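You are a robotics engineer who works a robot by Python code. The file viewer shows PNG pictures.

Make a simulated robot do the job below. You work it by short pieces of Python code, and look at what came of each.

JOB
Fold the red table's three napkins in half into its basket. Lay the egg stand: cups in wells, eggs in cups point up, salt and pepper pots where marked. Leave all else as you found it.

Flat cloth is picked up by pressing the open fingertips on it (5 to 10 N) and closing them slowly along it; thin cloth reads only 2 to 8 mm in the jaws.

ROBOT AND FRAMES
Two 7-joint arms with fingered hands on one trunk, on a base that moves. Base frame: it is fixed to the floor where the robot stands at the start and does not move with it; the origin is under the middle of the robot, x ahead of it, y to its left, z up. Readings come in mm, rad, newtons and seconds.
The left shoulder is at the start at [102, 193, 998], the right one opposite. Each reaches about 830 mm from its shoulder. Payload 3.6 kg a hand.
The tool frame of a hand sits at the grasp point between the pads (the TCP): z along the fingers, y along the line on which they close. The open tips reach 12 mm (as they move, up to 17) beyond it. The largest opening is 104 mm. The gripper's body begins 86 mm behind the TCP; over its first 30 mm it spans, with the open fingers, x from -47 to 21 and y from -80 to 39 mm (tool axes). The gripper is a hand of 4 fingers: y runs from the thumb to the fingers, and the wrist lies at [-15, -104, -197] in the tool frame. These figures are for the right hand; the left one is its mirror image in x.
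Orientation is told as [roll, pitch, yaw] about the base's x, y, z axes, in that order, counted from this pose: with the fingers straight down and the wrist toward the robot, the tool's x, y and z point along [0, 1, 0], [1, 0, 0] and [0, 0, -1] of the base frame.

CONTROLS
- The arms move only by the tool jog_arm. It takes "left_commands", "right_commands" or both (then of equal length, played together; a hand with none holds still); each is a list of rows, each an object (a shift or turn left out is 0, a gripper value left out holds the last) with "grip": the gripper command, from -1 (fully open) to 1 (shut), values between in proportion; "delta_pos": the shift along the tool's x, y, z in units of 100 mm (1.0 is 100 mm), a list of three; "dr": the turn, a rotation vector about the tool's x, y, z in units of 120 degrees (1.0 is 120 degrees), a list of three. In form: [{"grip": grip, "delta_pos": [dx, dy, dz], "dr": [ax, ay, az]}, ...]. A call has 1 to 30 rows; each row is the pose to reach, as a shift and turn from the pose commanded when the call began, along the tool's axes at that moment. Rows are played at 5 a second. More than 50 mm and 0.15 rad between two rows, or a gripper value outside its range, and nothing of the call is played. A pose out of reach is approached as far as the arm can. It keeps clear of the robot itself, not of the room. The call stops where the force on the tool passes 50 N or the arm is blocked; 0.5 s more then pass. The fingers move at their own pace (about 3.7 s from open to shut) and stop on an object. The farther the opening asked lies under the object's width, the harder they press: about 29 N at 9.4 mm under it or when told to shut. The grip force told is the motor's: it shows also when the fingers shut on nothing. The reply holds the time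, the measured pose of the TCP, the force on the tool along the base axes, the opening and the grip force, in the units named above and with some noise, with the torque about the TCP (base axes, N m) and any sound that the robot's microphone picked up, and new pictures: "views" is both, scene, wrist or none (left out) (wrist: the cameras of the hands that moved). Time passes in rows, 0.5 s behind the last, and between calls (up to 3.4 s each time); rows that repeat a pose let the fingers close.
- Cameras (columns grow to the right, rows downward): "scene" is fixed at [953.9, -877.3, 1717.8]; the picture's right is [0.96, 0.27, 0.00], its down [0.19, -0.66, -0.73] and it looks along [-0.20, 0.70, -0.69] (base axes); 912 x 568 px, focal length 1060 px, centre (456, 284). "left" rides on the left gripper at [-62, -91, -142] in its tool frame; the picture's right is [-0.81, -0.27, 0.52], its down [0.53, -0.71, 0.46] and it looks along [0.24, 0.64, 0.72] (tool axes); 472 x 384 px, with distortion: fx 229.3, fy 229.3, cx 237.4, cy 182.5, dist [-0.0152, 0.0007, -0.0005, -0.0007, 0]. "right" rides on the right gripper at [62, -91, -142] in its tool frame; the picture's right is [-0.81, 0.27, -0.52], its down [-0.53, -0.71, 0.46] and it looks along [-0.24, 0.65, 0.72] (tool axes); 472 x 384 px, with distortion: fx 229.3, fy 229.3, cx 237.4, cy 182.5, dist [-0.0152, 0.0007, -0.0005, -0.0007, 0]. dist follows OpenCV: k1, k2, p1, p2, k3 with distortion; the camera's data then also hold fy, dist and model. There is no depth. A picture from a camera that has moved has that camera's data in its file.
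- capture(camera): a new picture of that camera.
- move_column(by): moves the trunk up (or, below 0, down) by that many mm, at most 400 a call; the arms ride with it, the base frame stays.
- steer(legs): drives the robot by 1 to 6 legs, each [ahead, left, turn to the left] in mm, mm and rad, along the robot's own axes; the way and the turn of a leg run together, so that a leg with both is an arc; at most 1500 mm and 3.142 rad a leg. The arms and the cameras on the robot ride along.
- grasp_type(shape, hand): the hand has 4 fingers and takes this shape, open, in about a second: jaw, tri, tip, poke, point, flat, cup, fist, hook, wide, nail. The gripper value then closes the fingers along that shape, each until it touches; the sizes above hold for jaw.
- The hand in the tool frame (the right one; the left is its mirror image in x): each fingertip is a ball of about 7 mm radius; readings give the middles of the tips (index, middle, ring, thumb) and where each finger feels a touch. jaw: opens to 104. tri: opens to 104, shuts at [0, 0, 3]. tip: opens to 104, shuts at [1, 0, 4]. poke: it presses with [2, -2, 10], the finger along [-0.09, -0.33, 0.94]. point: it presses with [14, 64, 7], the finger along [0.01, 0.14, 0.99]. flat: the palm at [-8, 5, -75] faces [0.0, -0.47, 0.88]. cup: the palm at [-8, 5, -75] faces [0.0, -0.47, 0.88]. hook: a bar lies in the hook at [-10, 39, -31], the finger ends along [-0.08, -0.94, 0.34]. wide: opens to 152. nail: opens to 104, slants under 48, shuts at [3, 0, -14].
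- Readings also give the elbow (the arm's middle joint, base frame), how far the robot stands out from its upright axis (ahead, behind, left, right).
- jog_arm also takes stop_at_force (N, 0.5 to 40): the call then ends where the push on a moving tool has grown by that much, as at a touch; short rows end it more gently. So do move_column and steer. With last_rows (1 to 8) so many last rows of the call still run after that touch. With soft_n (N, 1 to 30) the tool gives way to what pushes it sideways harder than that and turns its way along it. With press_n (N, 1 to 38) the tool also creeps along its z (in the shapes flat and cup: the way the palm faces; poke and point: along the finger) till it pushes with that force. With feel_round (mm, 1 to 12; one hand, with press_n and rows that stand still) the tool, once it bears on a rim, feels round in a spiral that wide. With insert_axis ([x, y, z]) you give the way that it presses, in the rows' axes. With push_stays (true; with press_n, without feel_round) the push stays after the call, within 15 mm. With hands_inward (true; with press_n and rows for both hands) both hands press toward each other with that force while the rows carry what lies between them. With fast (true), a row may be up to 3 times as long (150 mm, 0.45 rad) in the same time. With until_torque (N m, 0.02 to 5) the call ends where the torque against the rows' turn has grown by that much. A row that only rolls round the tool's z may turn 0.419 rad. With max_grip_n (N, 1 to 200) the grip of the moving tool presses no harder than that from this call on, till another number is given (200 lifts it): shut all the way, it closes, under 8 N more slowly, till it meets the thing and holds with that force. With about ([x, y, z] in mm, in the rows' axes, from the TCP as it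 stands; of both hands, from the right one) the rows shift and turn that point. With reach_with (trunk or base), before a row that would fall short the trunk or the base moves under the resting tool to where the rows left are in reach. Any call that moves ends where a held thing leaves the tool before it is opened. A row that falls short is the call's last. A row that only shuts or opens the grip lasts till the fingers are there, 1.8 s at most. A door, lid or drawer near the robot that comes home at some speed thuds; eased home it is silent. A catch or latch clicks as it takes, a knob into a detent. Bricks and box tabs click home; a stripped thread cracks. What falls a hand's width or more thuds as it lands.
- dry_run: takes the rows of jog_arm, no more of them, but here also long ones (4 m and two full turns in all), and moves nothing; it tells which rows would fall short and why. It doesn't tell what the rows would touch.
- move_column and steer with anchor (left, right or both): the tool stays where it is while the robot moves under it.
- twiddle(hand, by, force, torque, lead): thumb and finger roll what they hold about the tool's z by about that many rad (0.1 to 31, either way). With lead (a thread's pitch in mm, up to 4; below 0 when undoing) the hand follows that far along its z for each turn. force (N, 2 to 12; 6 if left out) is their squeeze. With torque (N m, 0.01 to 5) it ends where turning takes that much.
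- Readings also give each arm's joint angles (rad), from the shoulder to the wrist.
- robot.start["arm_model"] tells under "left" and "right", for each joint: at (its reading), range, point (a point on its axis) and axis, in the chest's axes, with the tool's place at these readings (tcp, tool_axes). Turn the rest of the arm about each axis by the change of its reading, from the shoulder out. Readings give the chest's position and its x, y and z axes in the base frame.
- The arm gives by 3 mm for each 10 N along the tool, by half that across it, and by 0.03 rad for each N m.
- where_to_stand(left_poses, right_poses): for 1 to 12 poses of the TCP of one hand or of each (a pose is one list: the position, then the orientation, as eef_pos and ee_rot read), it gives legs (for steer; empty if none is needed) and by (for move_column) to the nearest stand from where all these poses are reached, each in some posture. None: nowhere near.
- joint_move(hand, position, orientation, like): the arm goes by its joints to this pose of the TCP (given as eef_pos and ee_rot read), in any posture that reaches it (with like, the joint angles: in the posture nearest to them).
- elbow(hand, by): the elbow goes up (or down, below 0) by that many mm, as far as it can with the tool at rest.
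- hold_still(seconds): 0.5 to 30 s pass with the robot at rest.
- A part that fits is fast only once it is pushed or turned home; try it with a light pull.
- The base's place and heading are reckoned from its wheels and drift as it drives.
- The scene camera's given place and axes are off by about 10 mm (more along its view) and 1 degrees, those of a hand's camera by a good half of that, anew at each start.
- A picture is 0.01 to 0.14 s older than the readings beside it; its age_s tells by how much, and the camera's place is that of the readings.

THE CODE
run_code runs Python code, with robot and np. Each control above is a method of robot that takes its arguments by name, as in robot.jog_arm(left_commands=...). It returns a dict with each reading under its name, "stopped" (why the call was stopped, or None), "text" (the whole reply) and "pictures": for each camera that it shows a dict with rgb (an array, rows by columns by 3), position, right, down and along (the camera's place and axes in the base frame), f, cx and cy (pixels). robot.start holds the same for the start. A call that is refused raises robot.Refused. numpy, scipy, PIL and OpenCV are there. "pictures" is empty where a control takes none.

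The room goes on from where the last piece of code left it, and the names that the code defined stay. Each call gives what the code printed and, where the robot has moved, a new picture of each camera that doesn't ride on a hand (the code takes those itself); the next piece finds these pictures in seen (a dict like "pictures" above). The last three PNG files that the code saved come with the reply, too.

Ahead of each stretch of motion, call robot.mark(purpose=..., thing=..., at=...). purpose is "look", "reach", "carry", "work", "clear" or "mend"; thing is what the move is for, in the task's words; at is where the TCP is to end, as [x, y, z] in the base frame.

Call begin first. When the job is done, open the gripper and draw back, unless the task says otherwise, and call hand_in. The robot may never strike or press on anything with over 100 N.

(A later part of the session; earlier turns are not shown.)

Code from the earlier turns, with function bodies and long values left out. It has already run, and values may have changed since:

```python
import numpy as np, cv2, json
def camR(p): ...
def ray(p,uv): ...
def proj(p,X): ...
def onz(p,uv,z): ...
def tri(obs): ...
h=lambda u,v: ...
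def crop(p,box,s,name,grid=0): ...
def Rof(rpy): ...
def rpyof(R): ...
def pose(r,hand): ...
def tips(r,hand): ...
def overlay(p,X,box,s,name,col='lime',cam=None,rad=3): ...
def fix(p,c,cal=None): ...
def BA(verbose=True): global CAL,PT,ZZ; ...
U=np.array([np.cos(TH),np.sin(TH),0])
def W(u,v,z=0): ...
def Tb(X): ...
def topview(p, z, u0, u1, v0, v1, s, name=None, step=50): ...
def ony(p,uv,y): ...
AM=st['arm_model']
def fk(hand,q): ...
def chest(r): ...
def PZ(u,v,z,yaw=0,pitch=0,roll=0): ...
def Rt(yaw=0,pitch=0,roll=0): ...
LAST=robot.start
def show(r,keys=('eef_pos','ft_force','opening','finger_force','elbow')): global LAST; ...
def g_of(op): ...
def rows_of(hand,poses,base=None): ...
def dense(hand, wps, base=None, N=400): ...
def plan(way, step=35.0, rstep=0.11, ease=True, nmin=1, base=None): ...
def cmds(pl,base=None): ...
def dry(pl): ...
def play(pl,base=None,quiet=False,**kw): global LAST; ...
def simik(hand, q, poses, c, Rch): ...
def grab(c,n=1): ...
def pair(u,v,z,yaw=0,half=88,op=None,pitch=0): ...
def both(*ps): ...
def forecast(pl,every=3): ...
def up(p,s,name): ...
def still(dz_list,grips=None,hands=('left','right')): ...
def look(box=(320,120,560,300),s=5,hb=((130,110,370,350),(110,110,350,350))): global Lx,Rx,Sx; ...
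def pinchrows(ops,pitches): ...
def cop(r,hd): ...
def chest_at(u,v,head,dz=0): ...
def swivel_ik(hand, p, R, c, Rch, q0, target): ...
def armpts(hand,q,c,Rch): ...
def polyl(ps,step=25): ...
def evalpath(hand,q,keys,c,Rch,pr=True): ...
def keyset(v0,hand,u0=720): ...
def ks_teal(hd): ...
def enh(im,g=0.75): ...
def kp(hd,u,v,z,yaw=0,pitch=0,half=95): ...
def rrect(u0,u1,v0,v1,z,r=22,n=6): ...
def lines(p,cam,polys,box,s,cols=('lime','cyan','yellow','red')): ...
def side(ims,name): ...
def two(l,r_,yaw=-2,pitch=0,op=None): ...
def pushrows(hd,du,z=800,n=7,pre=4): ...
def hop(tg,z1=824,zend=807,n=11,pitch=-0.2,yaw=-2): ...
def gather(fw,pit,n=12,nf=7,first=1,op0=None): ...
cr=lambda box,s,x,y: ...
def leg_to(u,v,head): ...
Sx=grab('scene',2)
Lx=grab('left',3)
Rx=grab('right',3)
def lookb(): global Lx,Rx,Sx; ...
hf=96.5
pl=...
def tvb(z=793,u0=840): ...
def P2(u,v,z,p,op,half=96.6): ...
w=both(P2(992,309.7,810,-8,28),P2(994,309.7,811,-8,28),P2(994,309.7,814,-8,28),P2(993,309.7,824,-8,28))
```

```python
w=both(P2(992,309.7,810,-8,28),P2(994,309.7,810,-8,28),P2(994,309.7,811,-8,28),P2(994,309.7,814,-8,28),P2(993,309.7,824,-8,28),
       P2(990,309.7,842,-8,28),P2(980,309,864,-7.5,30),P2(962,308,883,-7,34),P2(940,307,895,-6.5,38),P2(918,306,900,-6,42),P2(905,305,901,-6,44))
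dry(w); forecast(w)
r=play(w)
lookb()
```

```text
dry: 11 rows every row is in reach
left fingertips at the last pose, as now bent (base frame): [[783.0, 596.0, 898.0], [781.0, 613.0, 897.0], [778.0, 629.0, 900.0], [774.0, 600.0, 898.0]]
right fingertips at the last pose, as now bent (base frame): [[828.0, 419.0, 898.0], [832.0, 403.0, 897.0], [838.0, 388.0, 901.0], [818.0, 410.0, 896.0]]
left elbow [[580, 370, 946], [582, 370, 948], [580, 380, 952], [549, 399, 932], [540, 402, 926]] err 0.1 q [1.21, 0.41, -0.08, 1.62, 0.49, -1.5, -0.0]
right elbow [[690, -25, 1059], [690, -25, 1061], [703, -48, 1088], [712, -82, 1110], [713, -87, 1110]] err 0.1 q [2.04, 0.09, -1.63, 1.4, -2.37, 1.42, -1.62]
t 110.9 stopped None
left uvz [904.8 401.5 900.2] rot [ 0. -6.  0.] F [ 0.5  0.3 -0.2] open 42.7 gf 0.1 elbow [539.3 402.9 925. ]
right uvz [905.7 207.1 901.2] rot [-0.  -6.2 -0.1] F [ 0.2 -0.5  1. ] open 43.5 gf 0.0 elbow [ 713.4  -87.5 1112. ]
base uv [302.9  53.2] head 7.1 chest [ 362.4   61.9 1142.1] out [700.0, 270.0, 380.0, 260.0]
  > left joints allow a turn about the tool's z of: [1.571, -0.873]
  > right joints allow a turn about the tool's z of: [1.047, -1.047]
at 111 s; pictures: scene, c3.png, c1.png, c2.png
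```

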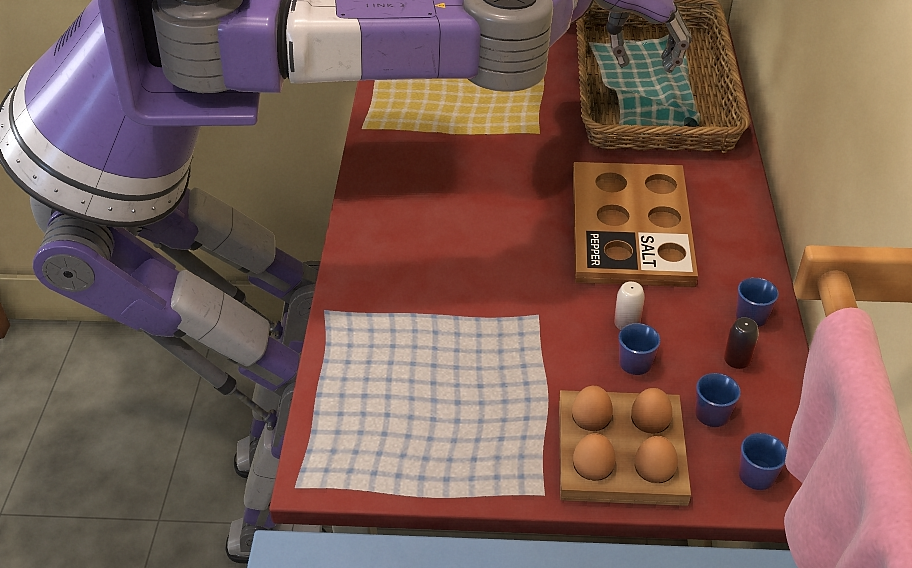

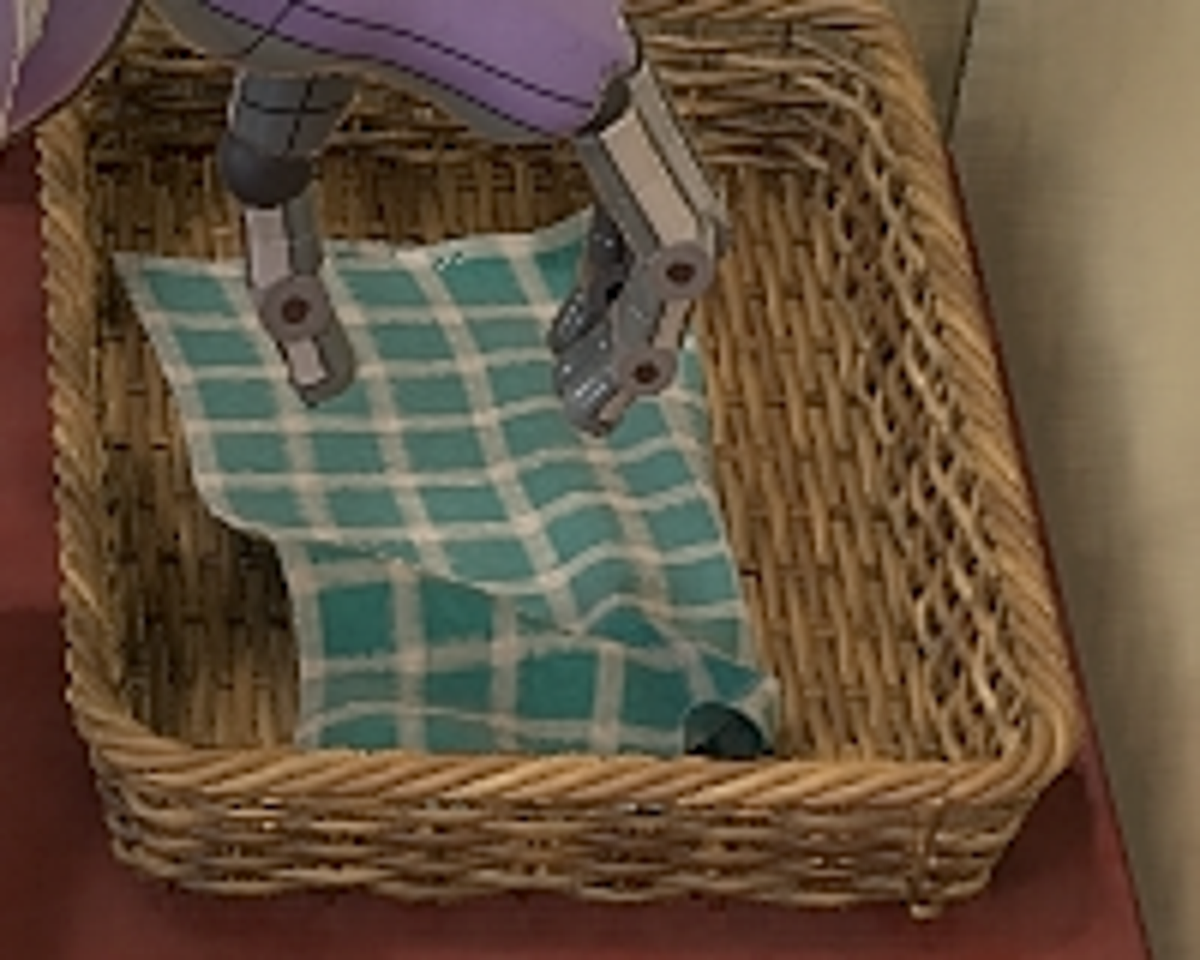

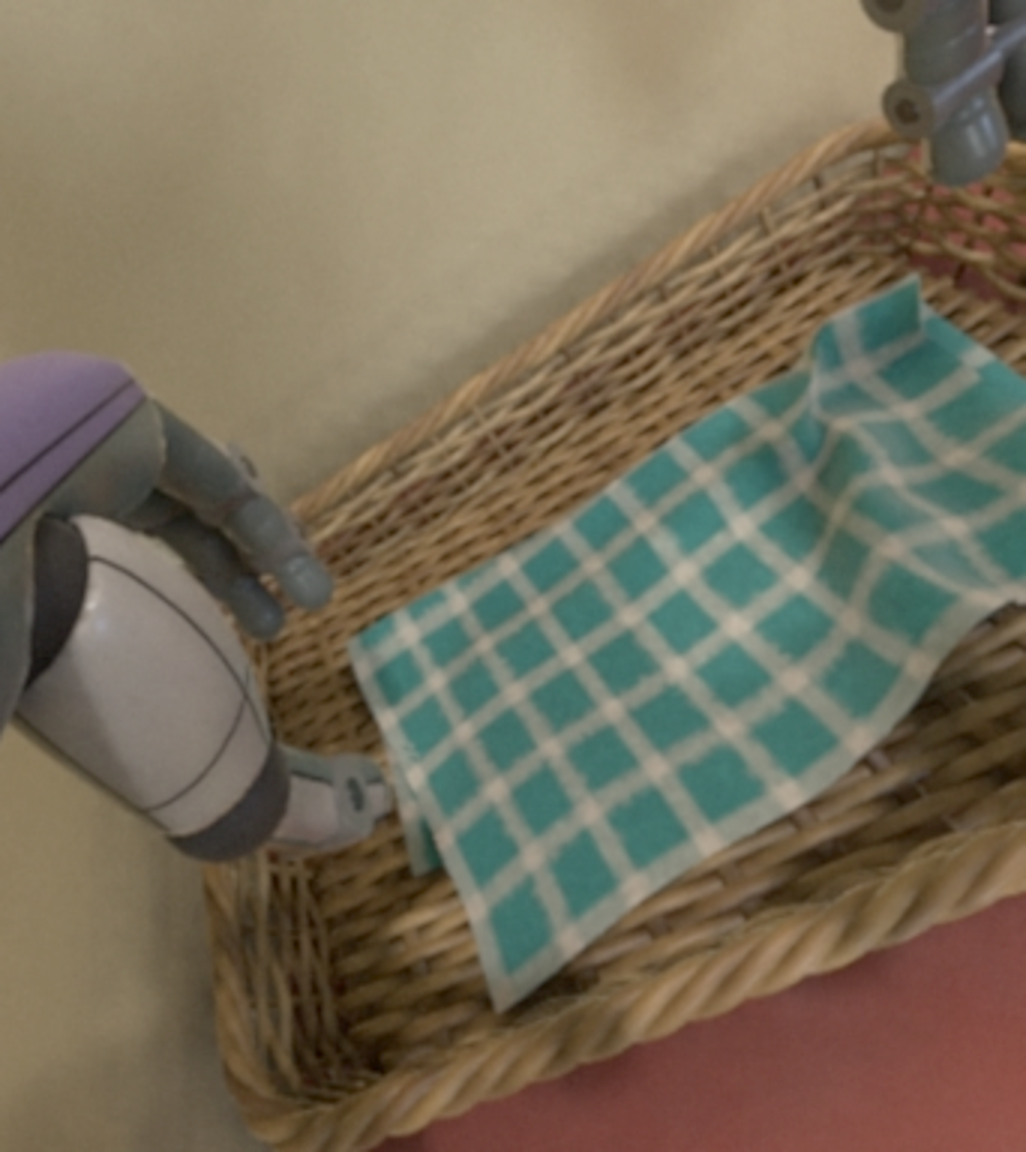

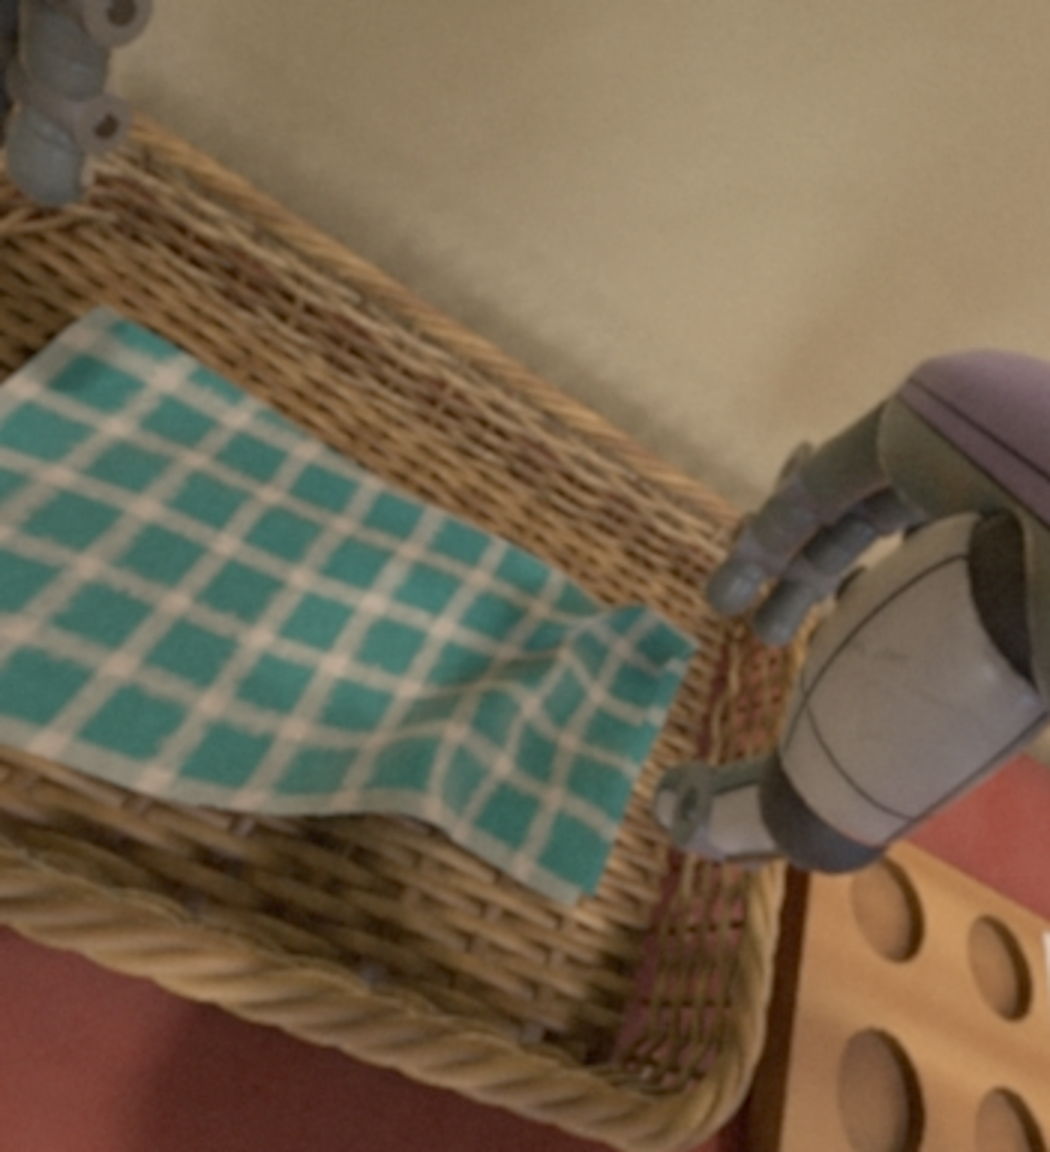

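```python
TL,TR,TS=Lx,Rx,Sx
side([topview(fix(Lx,'left'),792,820,1050,150,470,2.6,None,20),topview(fix(Rx,'right'),792,820,1050,150,470,2.6,None,20)],'c1.png')
topview(fix(Sx,'scene'),792,820,1050,150,470,3,'c2.png',20)
```

```text
at 111 s; pictures: c1.png, c2.png
```

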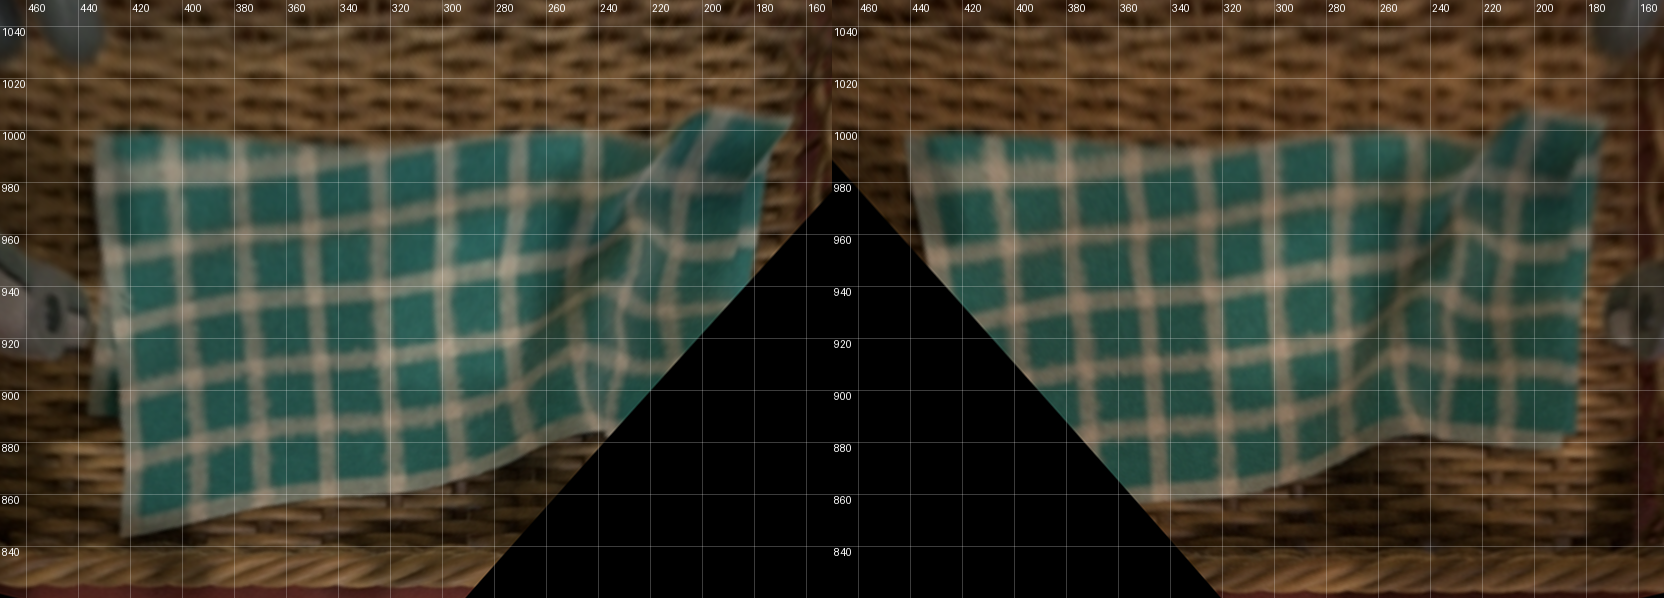

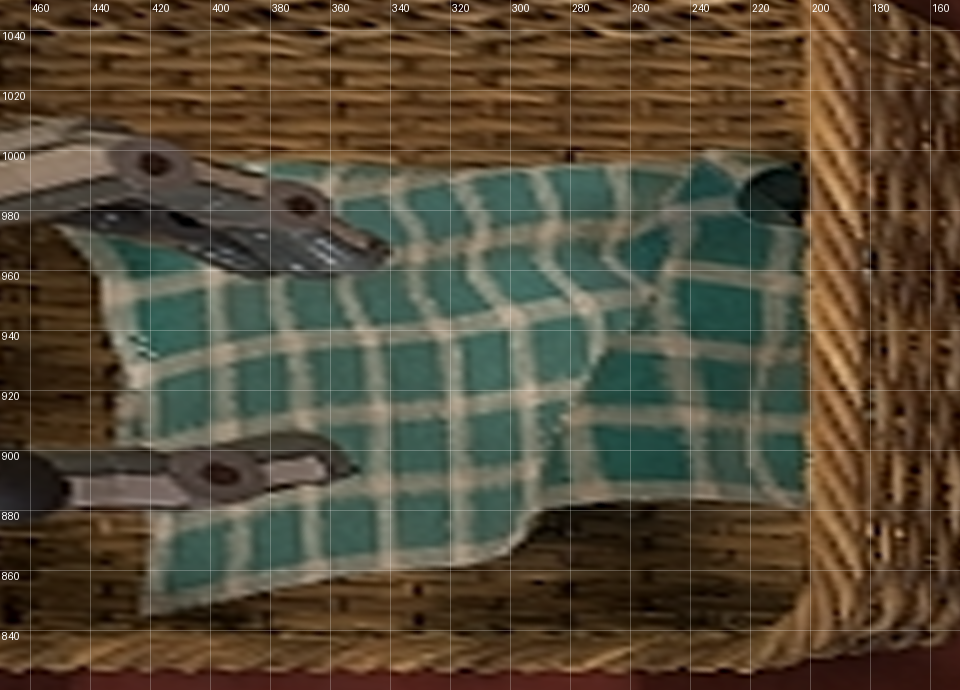

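```python
robot.mark(purpose="mend",thing="teal napkin",at=W(918,401,804).tolist())
R4=Rt(0,4)
pl=plan({'left':[(W(899,400,850),Rt(0,1),None),(W(898,399,808),R4,None)]},step=30)
endp={'left':plan({'left':[(W(899,400,850),Rt(0,1),None),(W(898,399,808),R4,None),(W(942,404,804),R4,None)]},step=30)['left']}
dry(endp); forecast(endp)
```

```text
dry: 7 rows every row is in reach
left fingertips at the last pose, as now bent (base frame): [[851.0, 614.0, 798.0], [847.0, 631.0, 798.0], [843.0, 648.0, 801.0], [792.0, 606.0, 803.0]]
left elbow [[540, 401, 925], [537, 392, 915], [572, 379, 943], [572, 379, 943]] err 0.1 q [1.32, 0.33, -0.18, 1.14, 0.44, -1.32, -0.1]
at 111 s; pictures: scene
```

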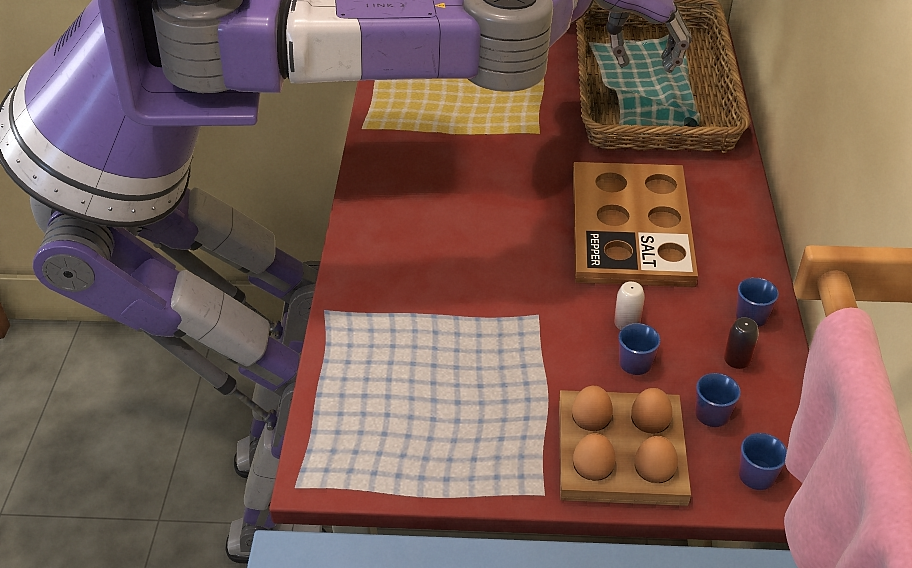

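```python
r=play(pl)
if not r['stopped']:
    rows=[(W(898,399,805.5),R4,None)]*4+[(W(898+18*s,399+2*s,805.5),R4,None) for s in np.linspace(0,1,5)[1:]]
    r=play({'left':rows},press_n=3)
    print(cop(r,'left'))
Sx=grab('scene',3);Lx=grab('left',3);Rx=grab('right',3)
side([topview(fix(Lx,'left'),792,820,1050,150,470,2.6,None,20),topview(fix(Rx,'right'),792,820,1050,150,470,2.6,None,20)],'c1.png')
topview(fix(Sx,'scene'),792,820,1050,150,470,3,'c2.png',20)
enh(crop(Lx,(130,0,472,384),3,None),.7).save('c3.png')
```

```text
t 112.1 stopped None
left uvz [898.3 399.7 808.3] rot [-0.1  3.9  0. ] F [0.4 0.1 0. ] open 42.9 gf 0.1 elbow [535.6 391.5 915. ]
right uvz [905.8 207.6 901.1] rot [-0.  -6.1 -0.1] F [ 0.2 -0.4  0.6] open 43.5 gf 0.0 elbow [ 713.4  -87.5 1112. ]
base uv [302.9  53.2] head 7.1 chest [ 362.4   62.  1142.1] out [700.0, 270.0, 370.0, 260.0]
  > left joints allow a turn about the tool's z of: [1.047, -1.396]
t 114.2 stopped None
left uvz [915.6 400.1 802.2] rot [-0.1  3.6  0.2] F [-0.8  0.1  3.5] open 43.2 gf 0.0 elbow [548.7 386.3 922. ]
right uvz [905.4 207.4 901.3] rot [-0.  -6.2 -0.1] F [ 0.5 -0.4  0.7] open 43.5 gf 0.0 elbow [ 713.4  -87.5 1112. ]
base uv [302.9  53.2] head 7.1 chest [ 361.9   61.8 1142.1] out [720.0, 270.0, 370.0, 260.0]
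  > left joints allow a turn about the tool's z of: [1.047, -1.571]
22.0
at 114 s; pictures: scene, c1.png, c2.png, c3.png
```

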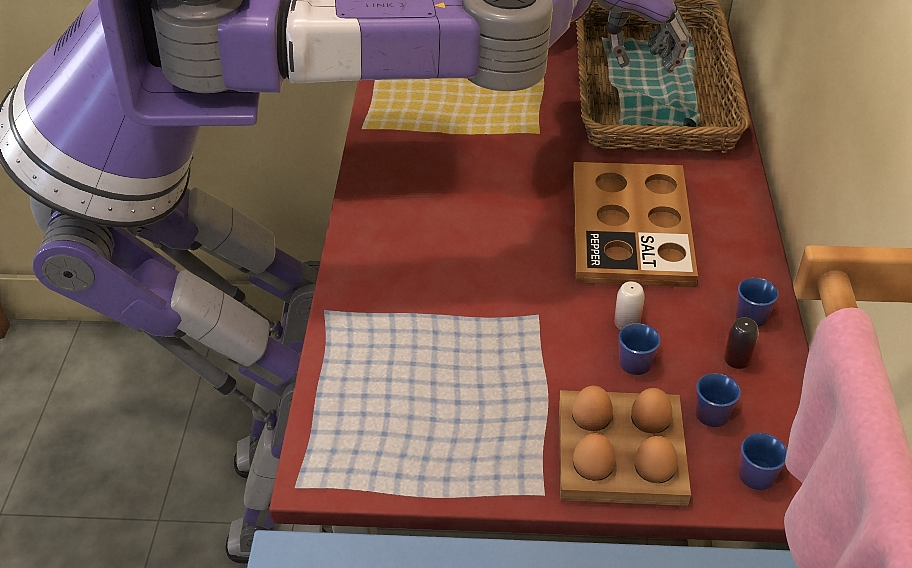

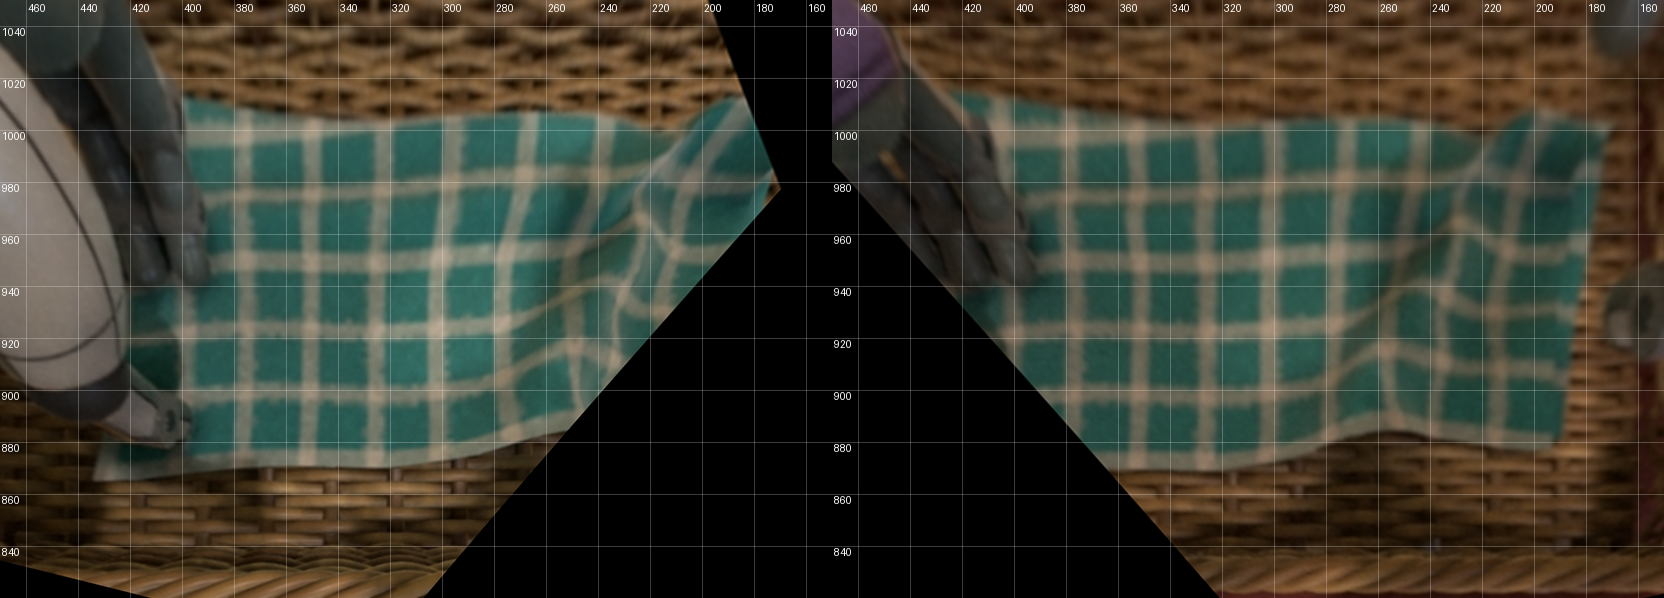

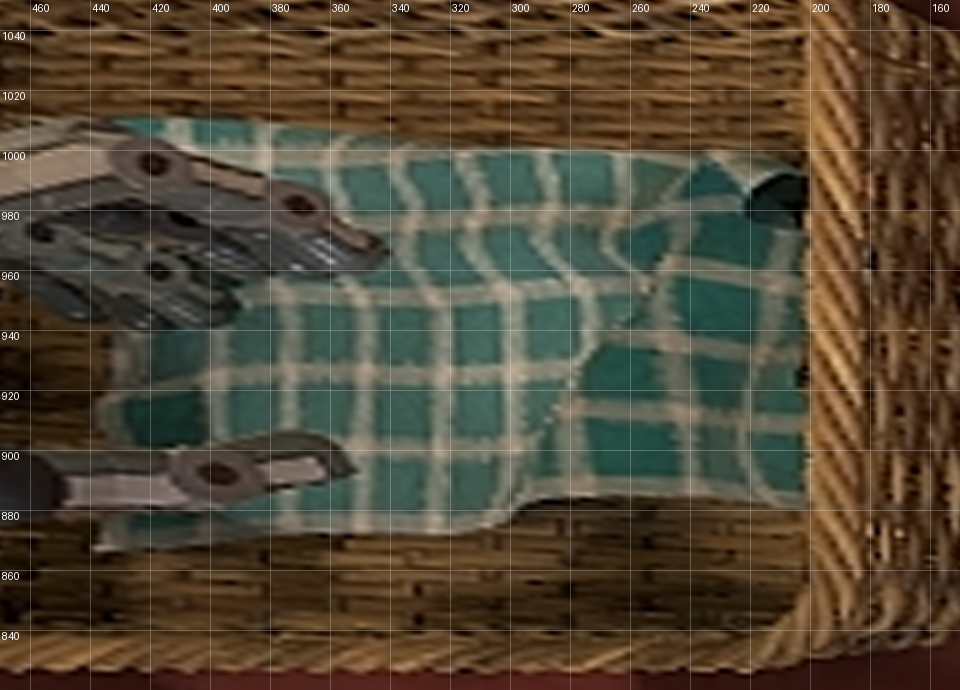

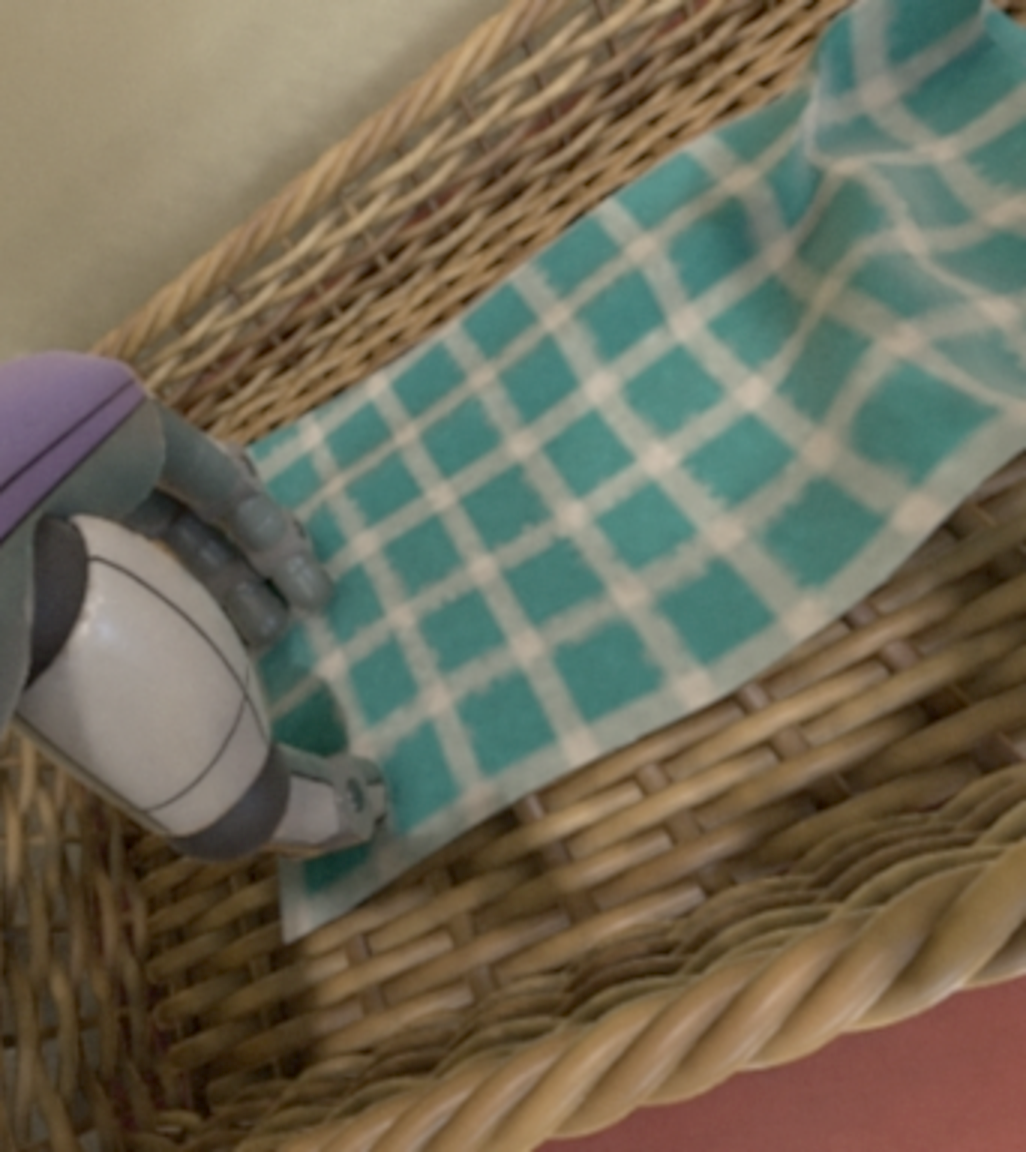

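```python
p,R=pose(LAST,'left'); T=np.array(tips(LAST,'left')); print(Tb(T)); tl=(T-p)@R; print(tl)
Rm=Rt(0,-3.5)
for nm,t in zip('imrt',tl): print(nm,Tb(Rm@t))
```

```text
[[944.7 394.5 795.4]
 [942.8 411.2 796.1]
 [944.5 428.7 799.6]
 [886.1 399.2 801.5]]
[[ -5.7  29.4   5. ]
 [ 11.   27.5   4.4]
 [ 28.5  29.    0.7]
 [ -0.8 -29.4   2.6]]
i [29.7 -5.7 -3.2]
m [27.7 11.  -2.7]
r [29.  28.5  1.1]
t [-29.2  -0.8  -4.4]
at 114 s; pictures: none, as the robot has not moved
```

```python
Rm=Rt(0,-7)
robot.mark(purpose="mend",thing="teal napkin",at=W(935,409,801).tolist())
rows=[(W(915.5,400.5,807),Rt(0,2),None),(W(911,402,809),Rt(0,-2),None),(W(905,403.5,807),Rt(0,-6),None),(W(903,404,804),Rm,None)]
r=play({'left':rows},quiet=True)
if not r['stopped']:
    rows=[(W(903,404,802),Rm,None)]*4+[(W(903+32*s,404+4*s,802),Rm,None) for s in np.linspace(0,1,8)[1:]]
    r=play({'left':rows},press_n=3.5)
    print(cop(r,'left'),Tb(tips(r,'left')))
def tv3(z=792):
    global Sx,Lx,Rx
    Sx=grab('scene',3);Lx=grab('left',3);Rx=grab('right',3)
    side([topview(fix(Lx,'left'),z,820,1050,150,470,2.6,None,20),topview(fix(Rx,'right'),z,820,1050,150,470,2.6,None,20)],'c1.png')
    enh(crop(Sx,(570,0,770,160),6,None),.85).save('c2.png')
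    enh(crop(Lx,(130,0,472,384),3,None),.7).save('c3.png')
tv3()
```

```text
t 118.2 stopped None
left uvz [934.4 407.9 803.1] rot [-0.1 -6.6 -0. ] F [-0.2 -0.1  2.4] open 44.8 gf 0.2 elbow [531.5 387.3 909. ]
right uvz [905.6 207.4 901.3] rot [-0.  -6.2 -0.1] F [ 0.2 -0.7  0.5] open 43.5 gf 0.1 elbow [ 713.4  -87.5 1113. ]
base uv [302.9  53.2] head 7.1 chest [ 362.1   61.7 1142.1] out [730.0, 270.0, 370.0, 260.0]
  > left_touch: [-, -, -, [-3.5, -32.5, 12.3]]
  > left joints allow a turn about the tool's z of: [1.047, -1.571]
-53.5 [[964.9 401.2 803. ]
 [963.3 419.5 802.2]
 [963.3 436.4 805.7]
 [905.7 408.2 797. ]]
at 118 s; pictures: scene, c1.png, c2.png, c3.png
```

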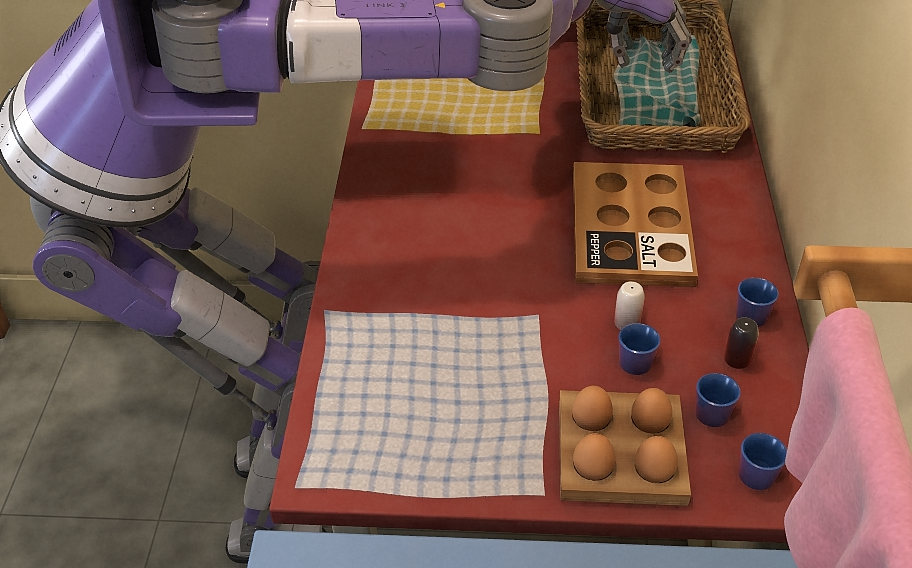

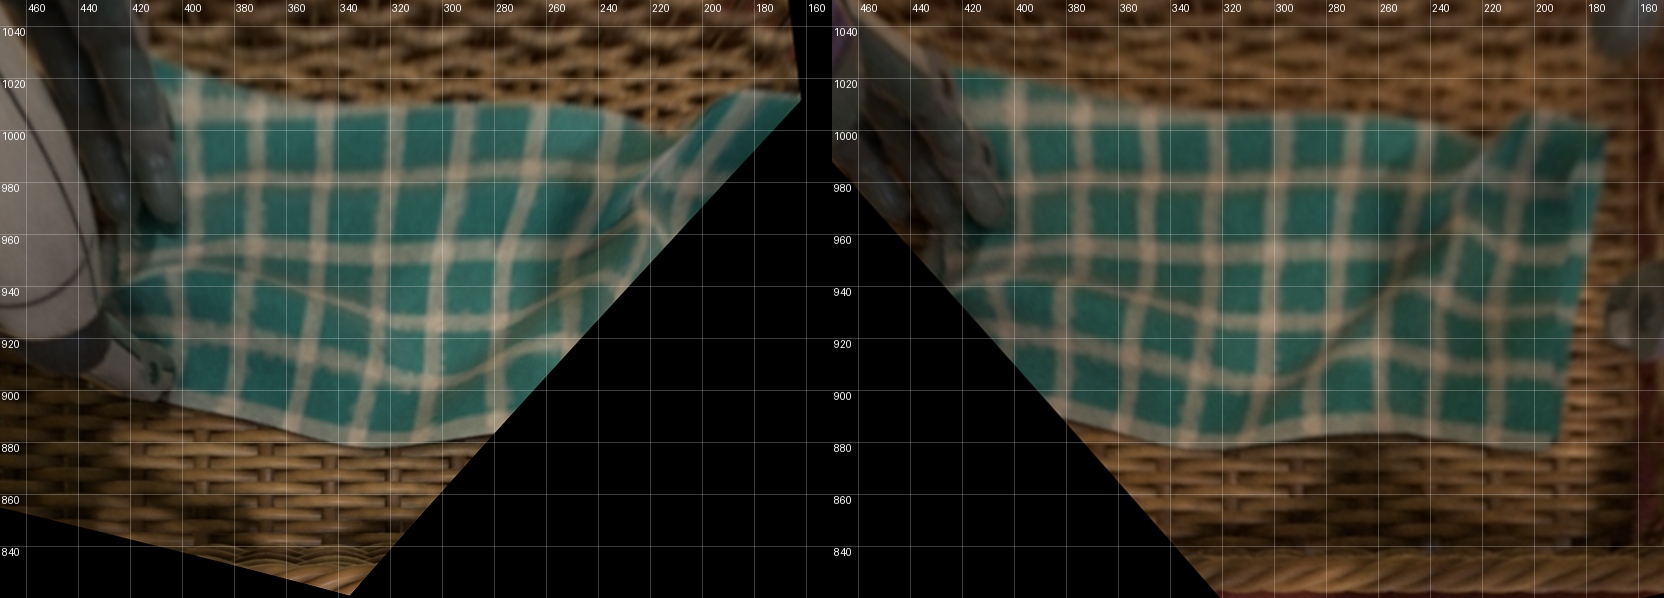

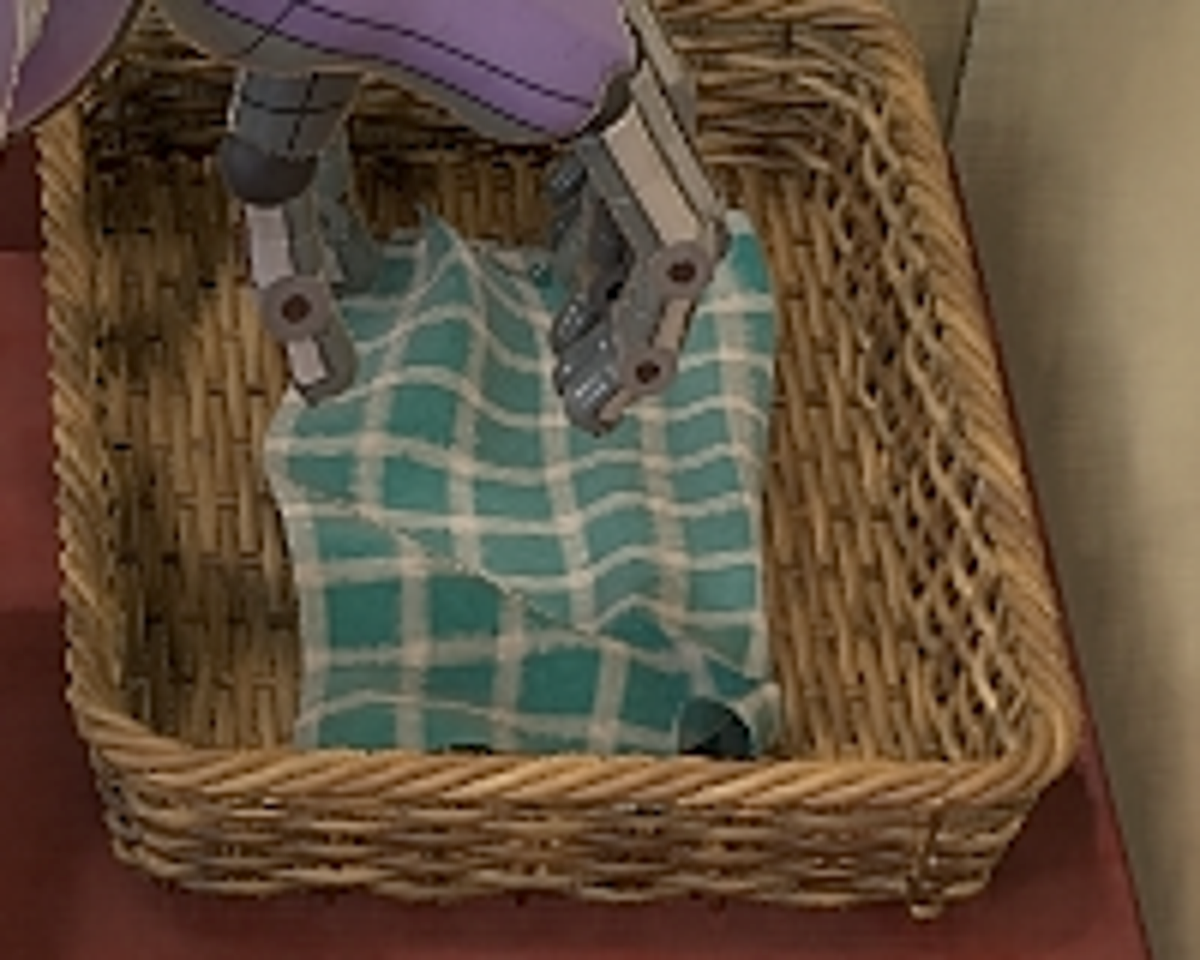

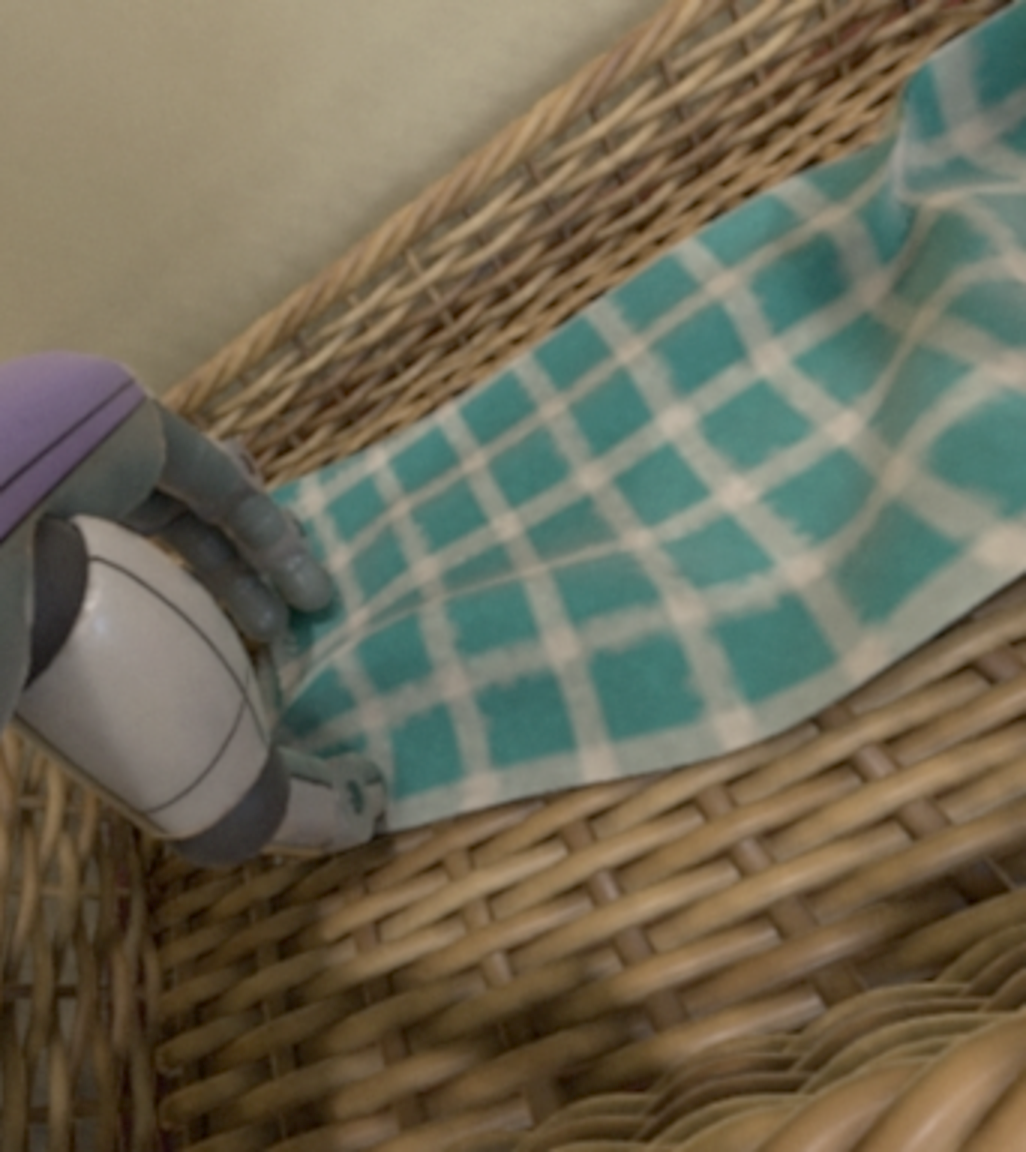

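```python
p,R=pose(LAST,'left'); th=tips(LAST,'left')[3]; tloc=(th-p)@R
def about_thumb(pits,du=0):
    out=[]
    for i,pt in enumerate(pits):
        Rn=Rt(0,pt); out.append((th+U*du*(i+1)/len(pits)-Rn@tloc,Rn,None))
    return out
pl={'left':about_thumb([-9,-13,-18,-23,-27,-29.5,-30,-30],6)}
print(Tb(pl['left'][-1][0])); dry(pl); forecast(pl,2)
c,Rch=chest(LAST); o=simik('left',LAST['left_joint angles'],pl['left'],c,Rch); print(np.array(armpts('left',o[-1][0],c,Rch)).round()); print(AM['left']['range'])
```

```text
[935.6 407.9 814. ]
dry: 8 rows every row is in reach
left fingertips at the last pose, as now bent (base frame): [[843.0, 616.0, 825.0], [838.0, 633.0, 824.0], [832.0, 649.0, 827.0], [791.0, 610.0, 796.0]]
left elbow [[525, 387, 904], [499, 385, 886], [474, 382, 871], [467, 380, 867], [468, 380, 868]] err 0.2 q [0.88, 0.36, -0.02, 1.55, 0.53, -0.73, -0.16]
[[ 356.  255. 1132.]
 [ 468.  380.  868.]
 [ 621.  404.  903.]
 [ 747.  423.  933.]]
[[-1.15192, 2.96706], [-0.40143, 2.56563], [-2.56563, 2.56563], [0.03491, 2.51327], [-2.86234, 2.86234], [-2.00713, 2.00713], [-3.00197, 3.00197]]
at 118 s; pictures: scene
```

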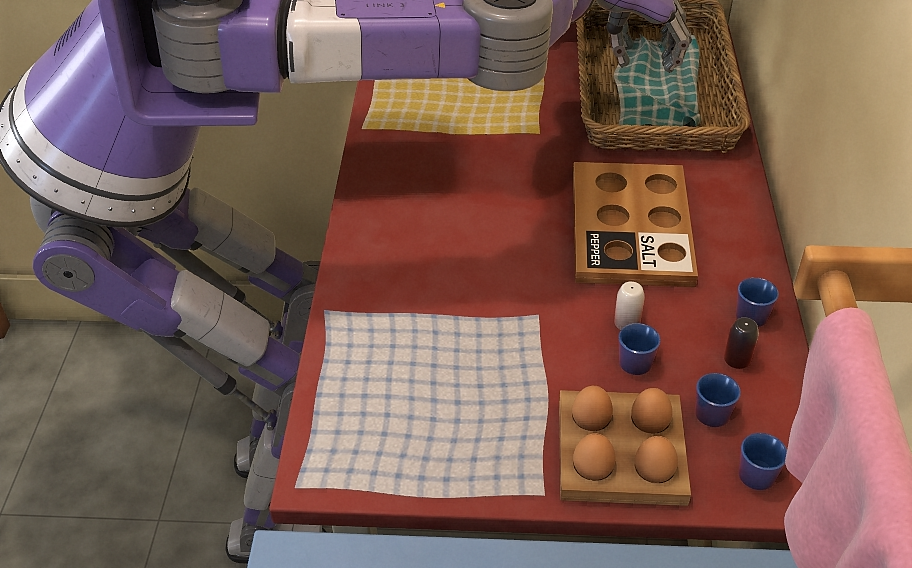

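```python
pl={'left':about_thumb([-9,-13,-18,-22,-25,-27,-27],6)}
robot.mark(purpose="mend",thing="teal napkin",at=pl['left'][-1][0].tolist())
r=play(pl,press_n=3)
print(Tb(tips(r,'left'))); tv3()
```

```text
t 120.1 stopped None
left uvz [936.6 408.1 813.2] rot [ -0.2 -27.    0.1] F [-1.  -0.4  5.3] open 43.2 gf 0.2 elbow [476.7 382.  872. ]
right uvz [905.4 207.3 901.5] rot [-0.  -6.2 -0.1] F [ 0.4 -0.5  0.6] open 43.5 gf 0.1 elbow [ 713.4  -87.5 1112. ]
base uv [302.9  53.2] head 7.1 chest [ 361.7   61.7 1142.1] out [720.0, 270.0, 380.0, 260.0]
  > left_touch: [-, -, -, [-3.7, -32.9, 12.2]]
  > left joints allow a turn about the tool's z of: [1.92, -1.92]
[[965.2 401.5 823.8]
 [964.  419.8 822.4]
 [962.8 436.7 825.6]
 [911.9 408.3 797.5]]
at 120 s; pictures: scene, c1.png, c2.png, c3.png
```

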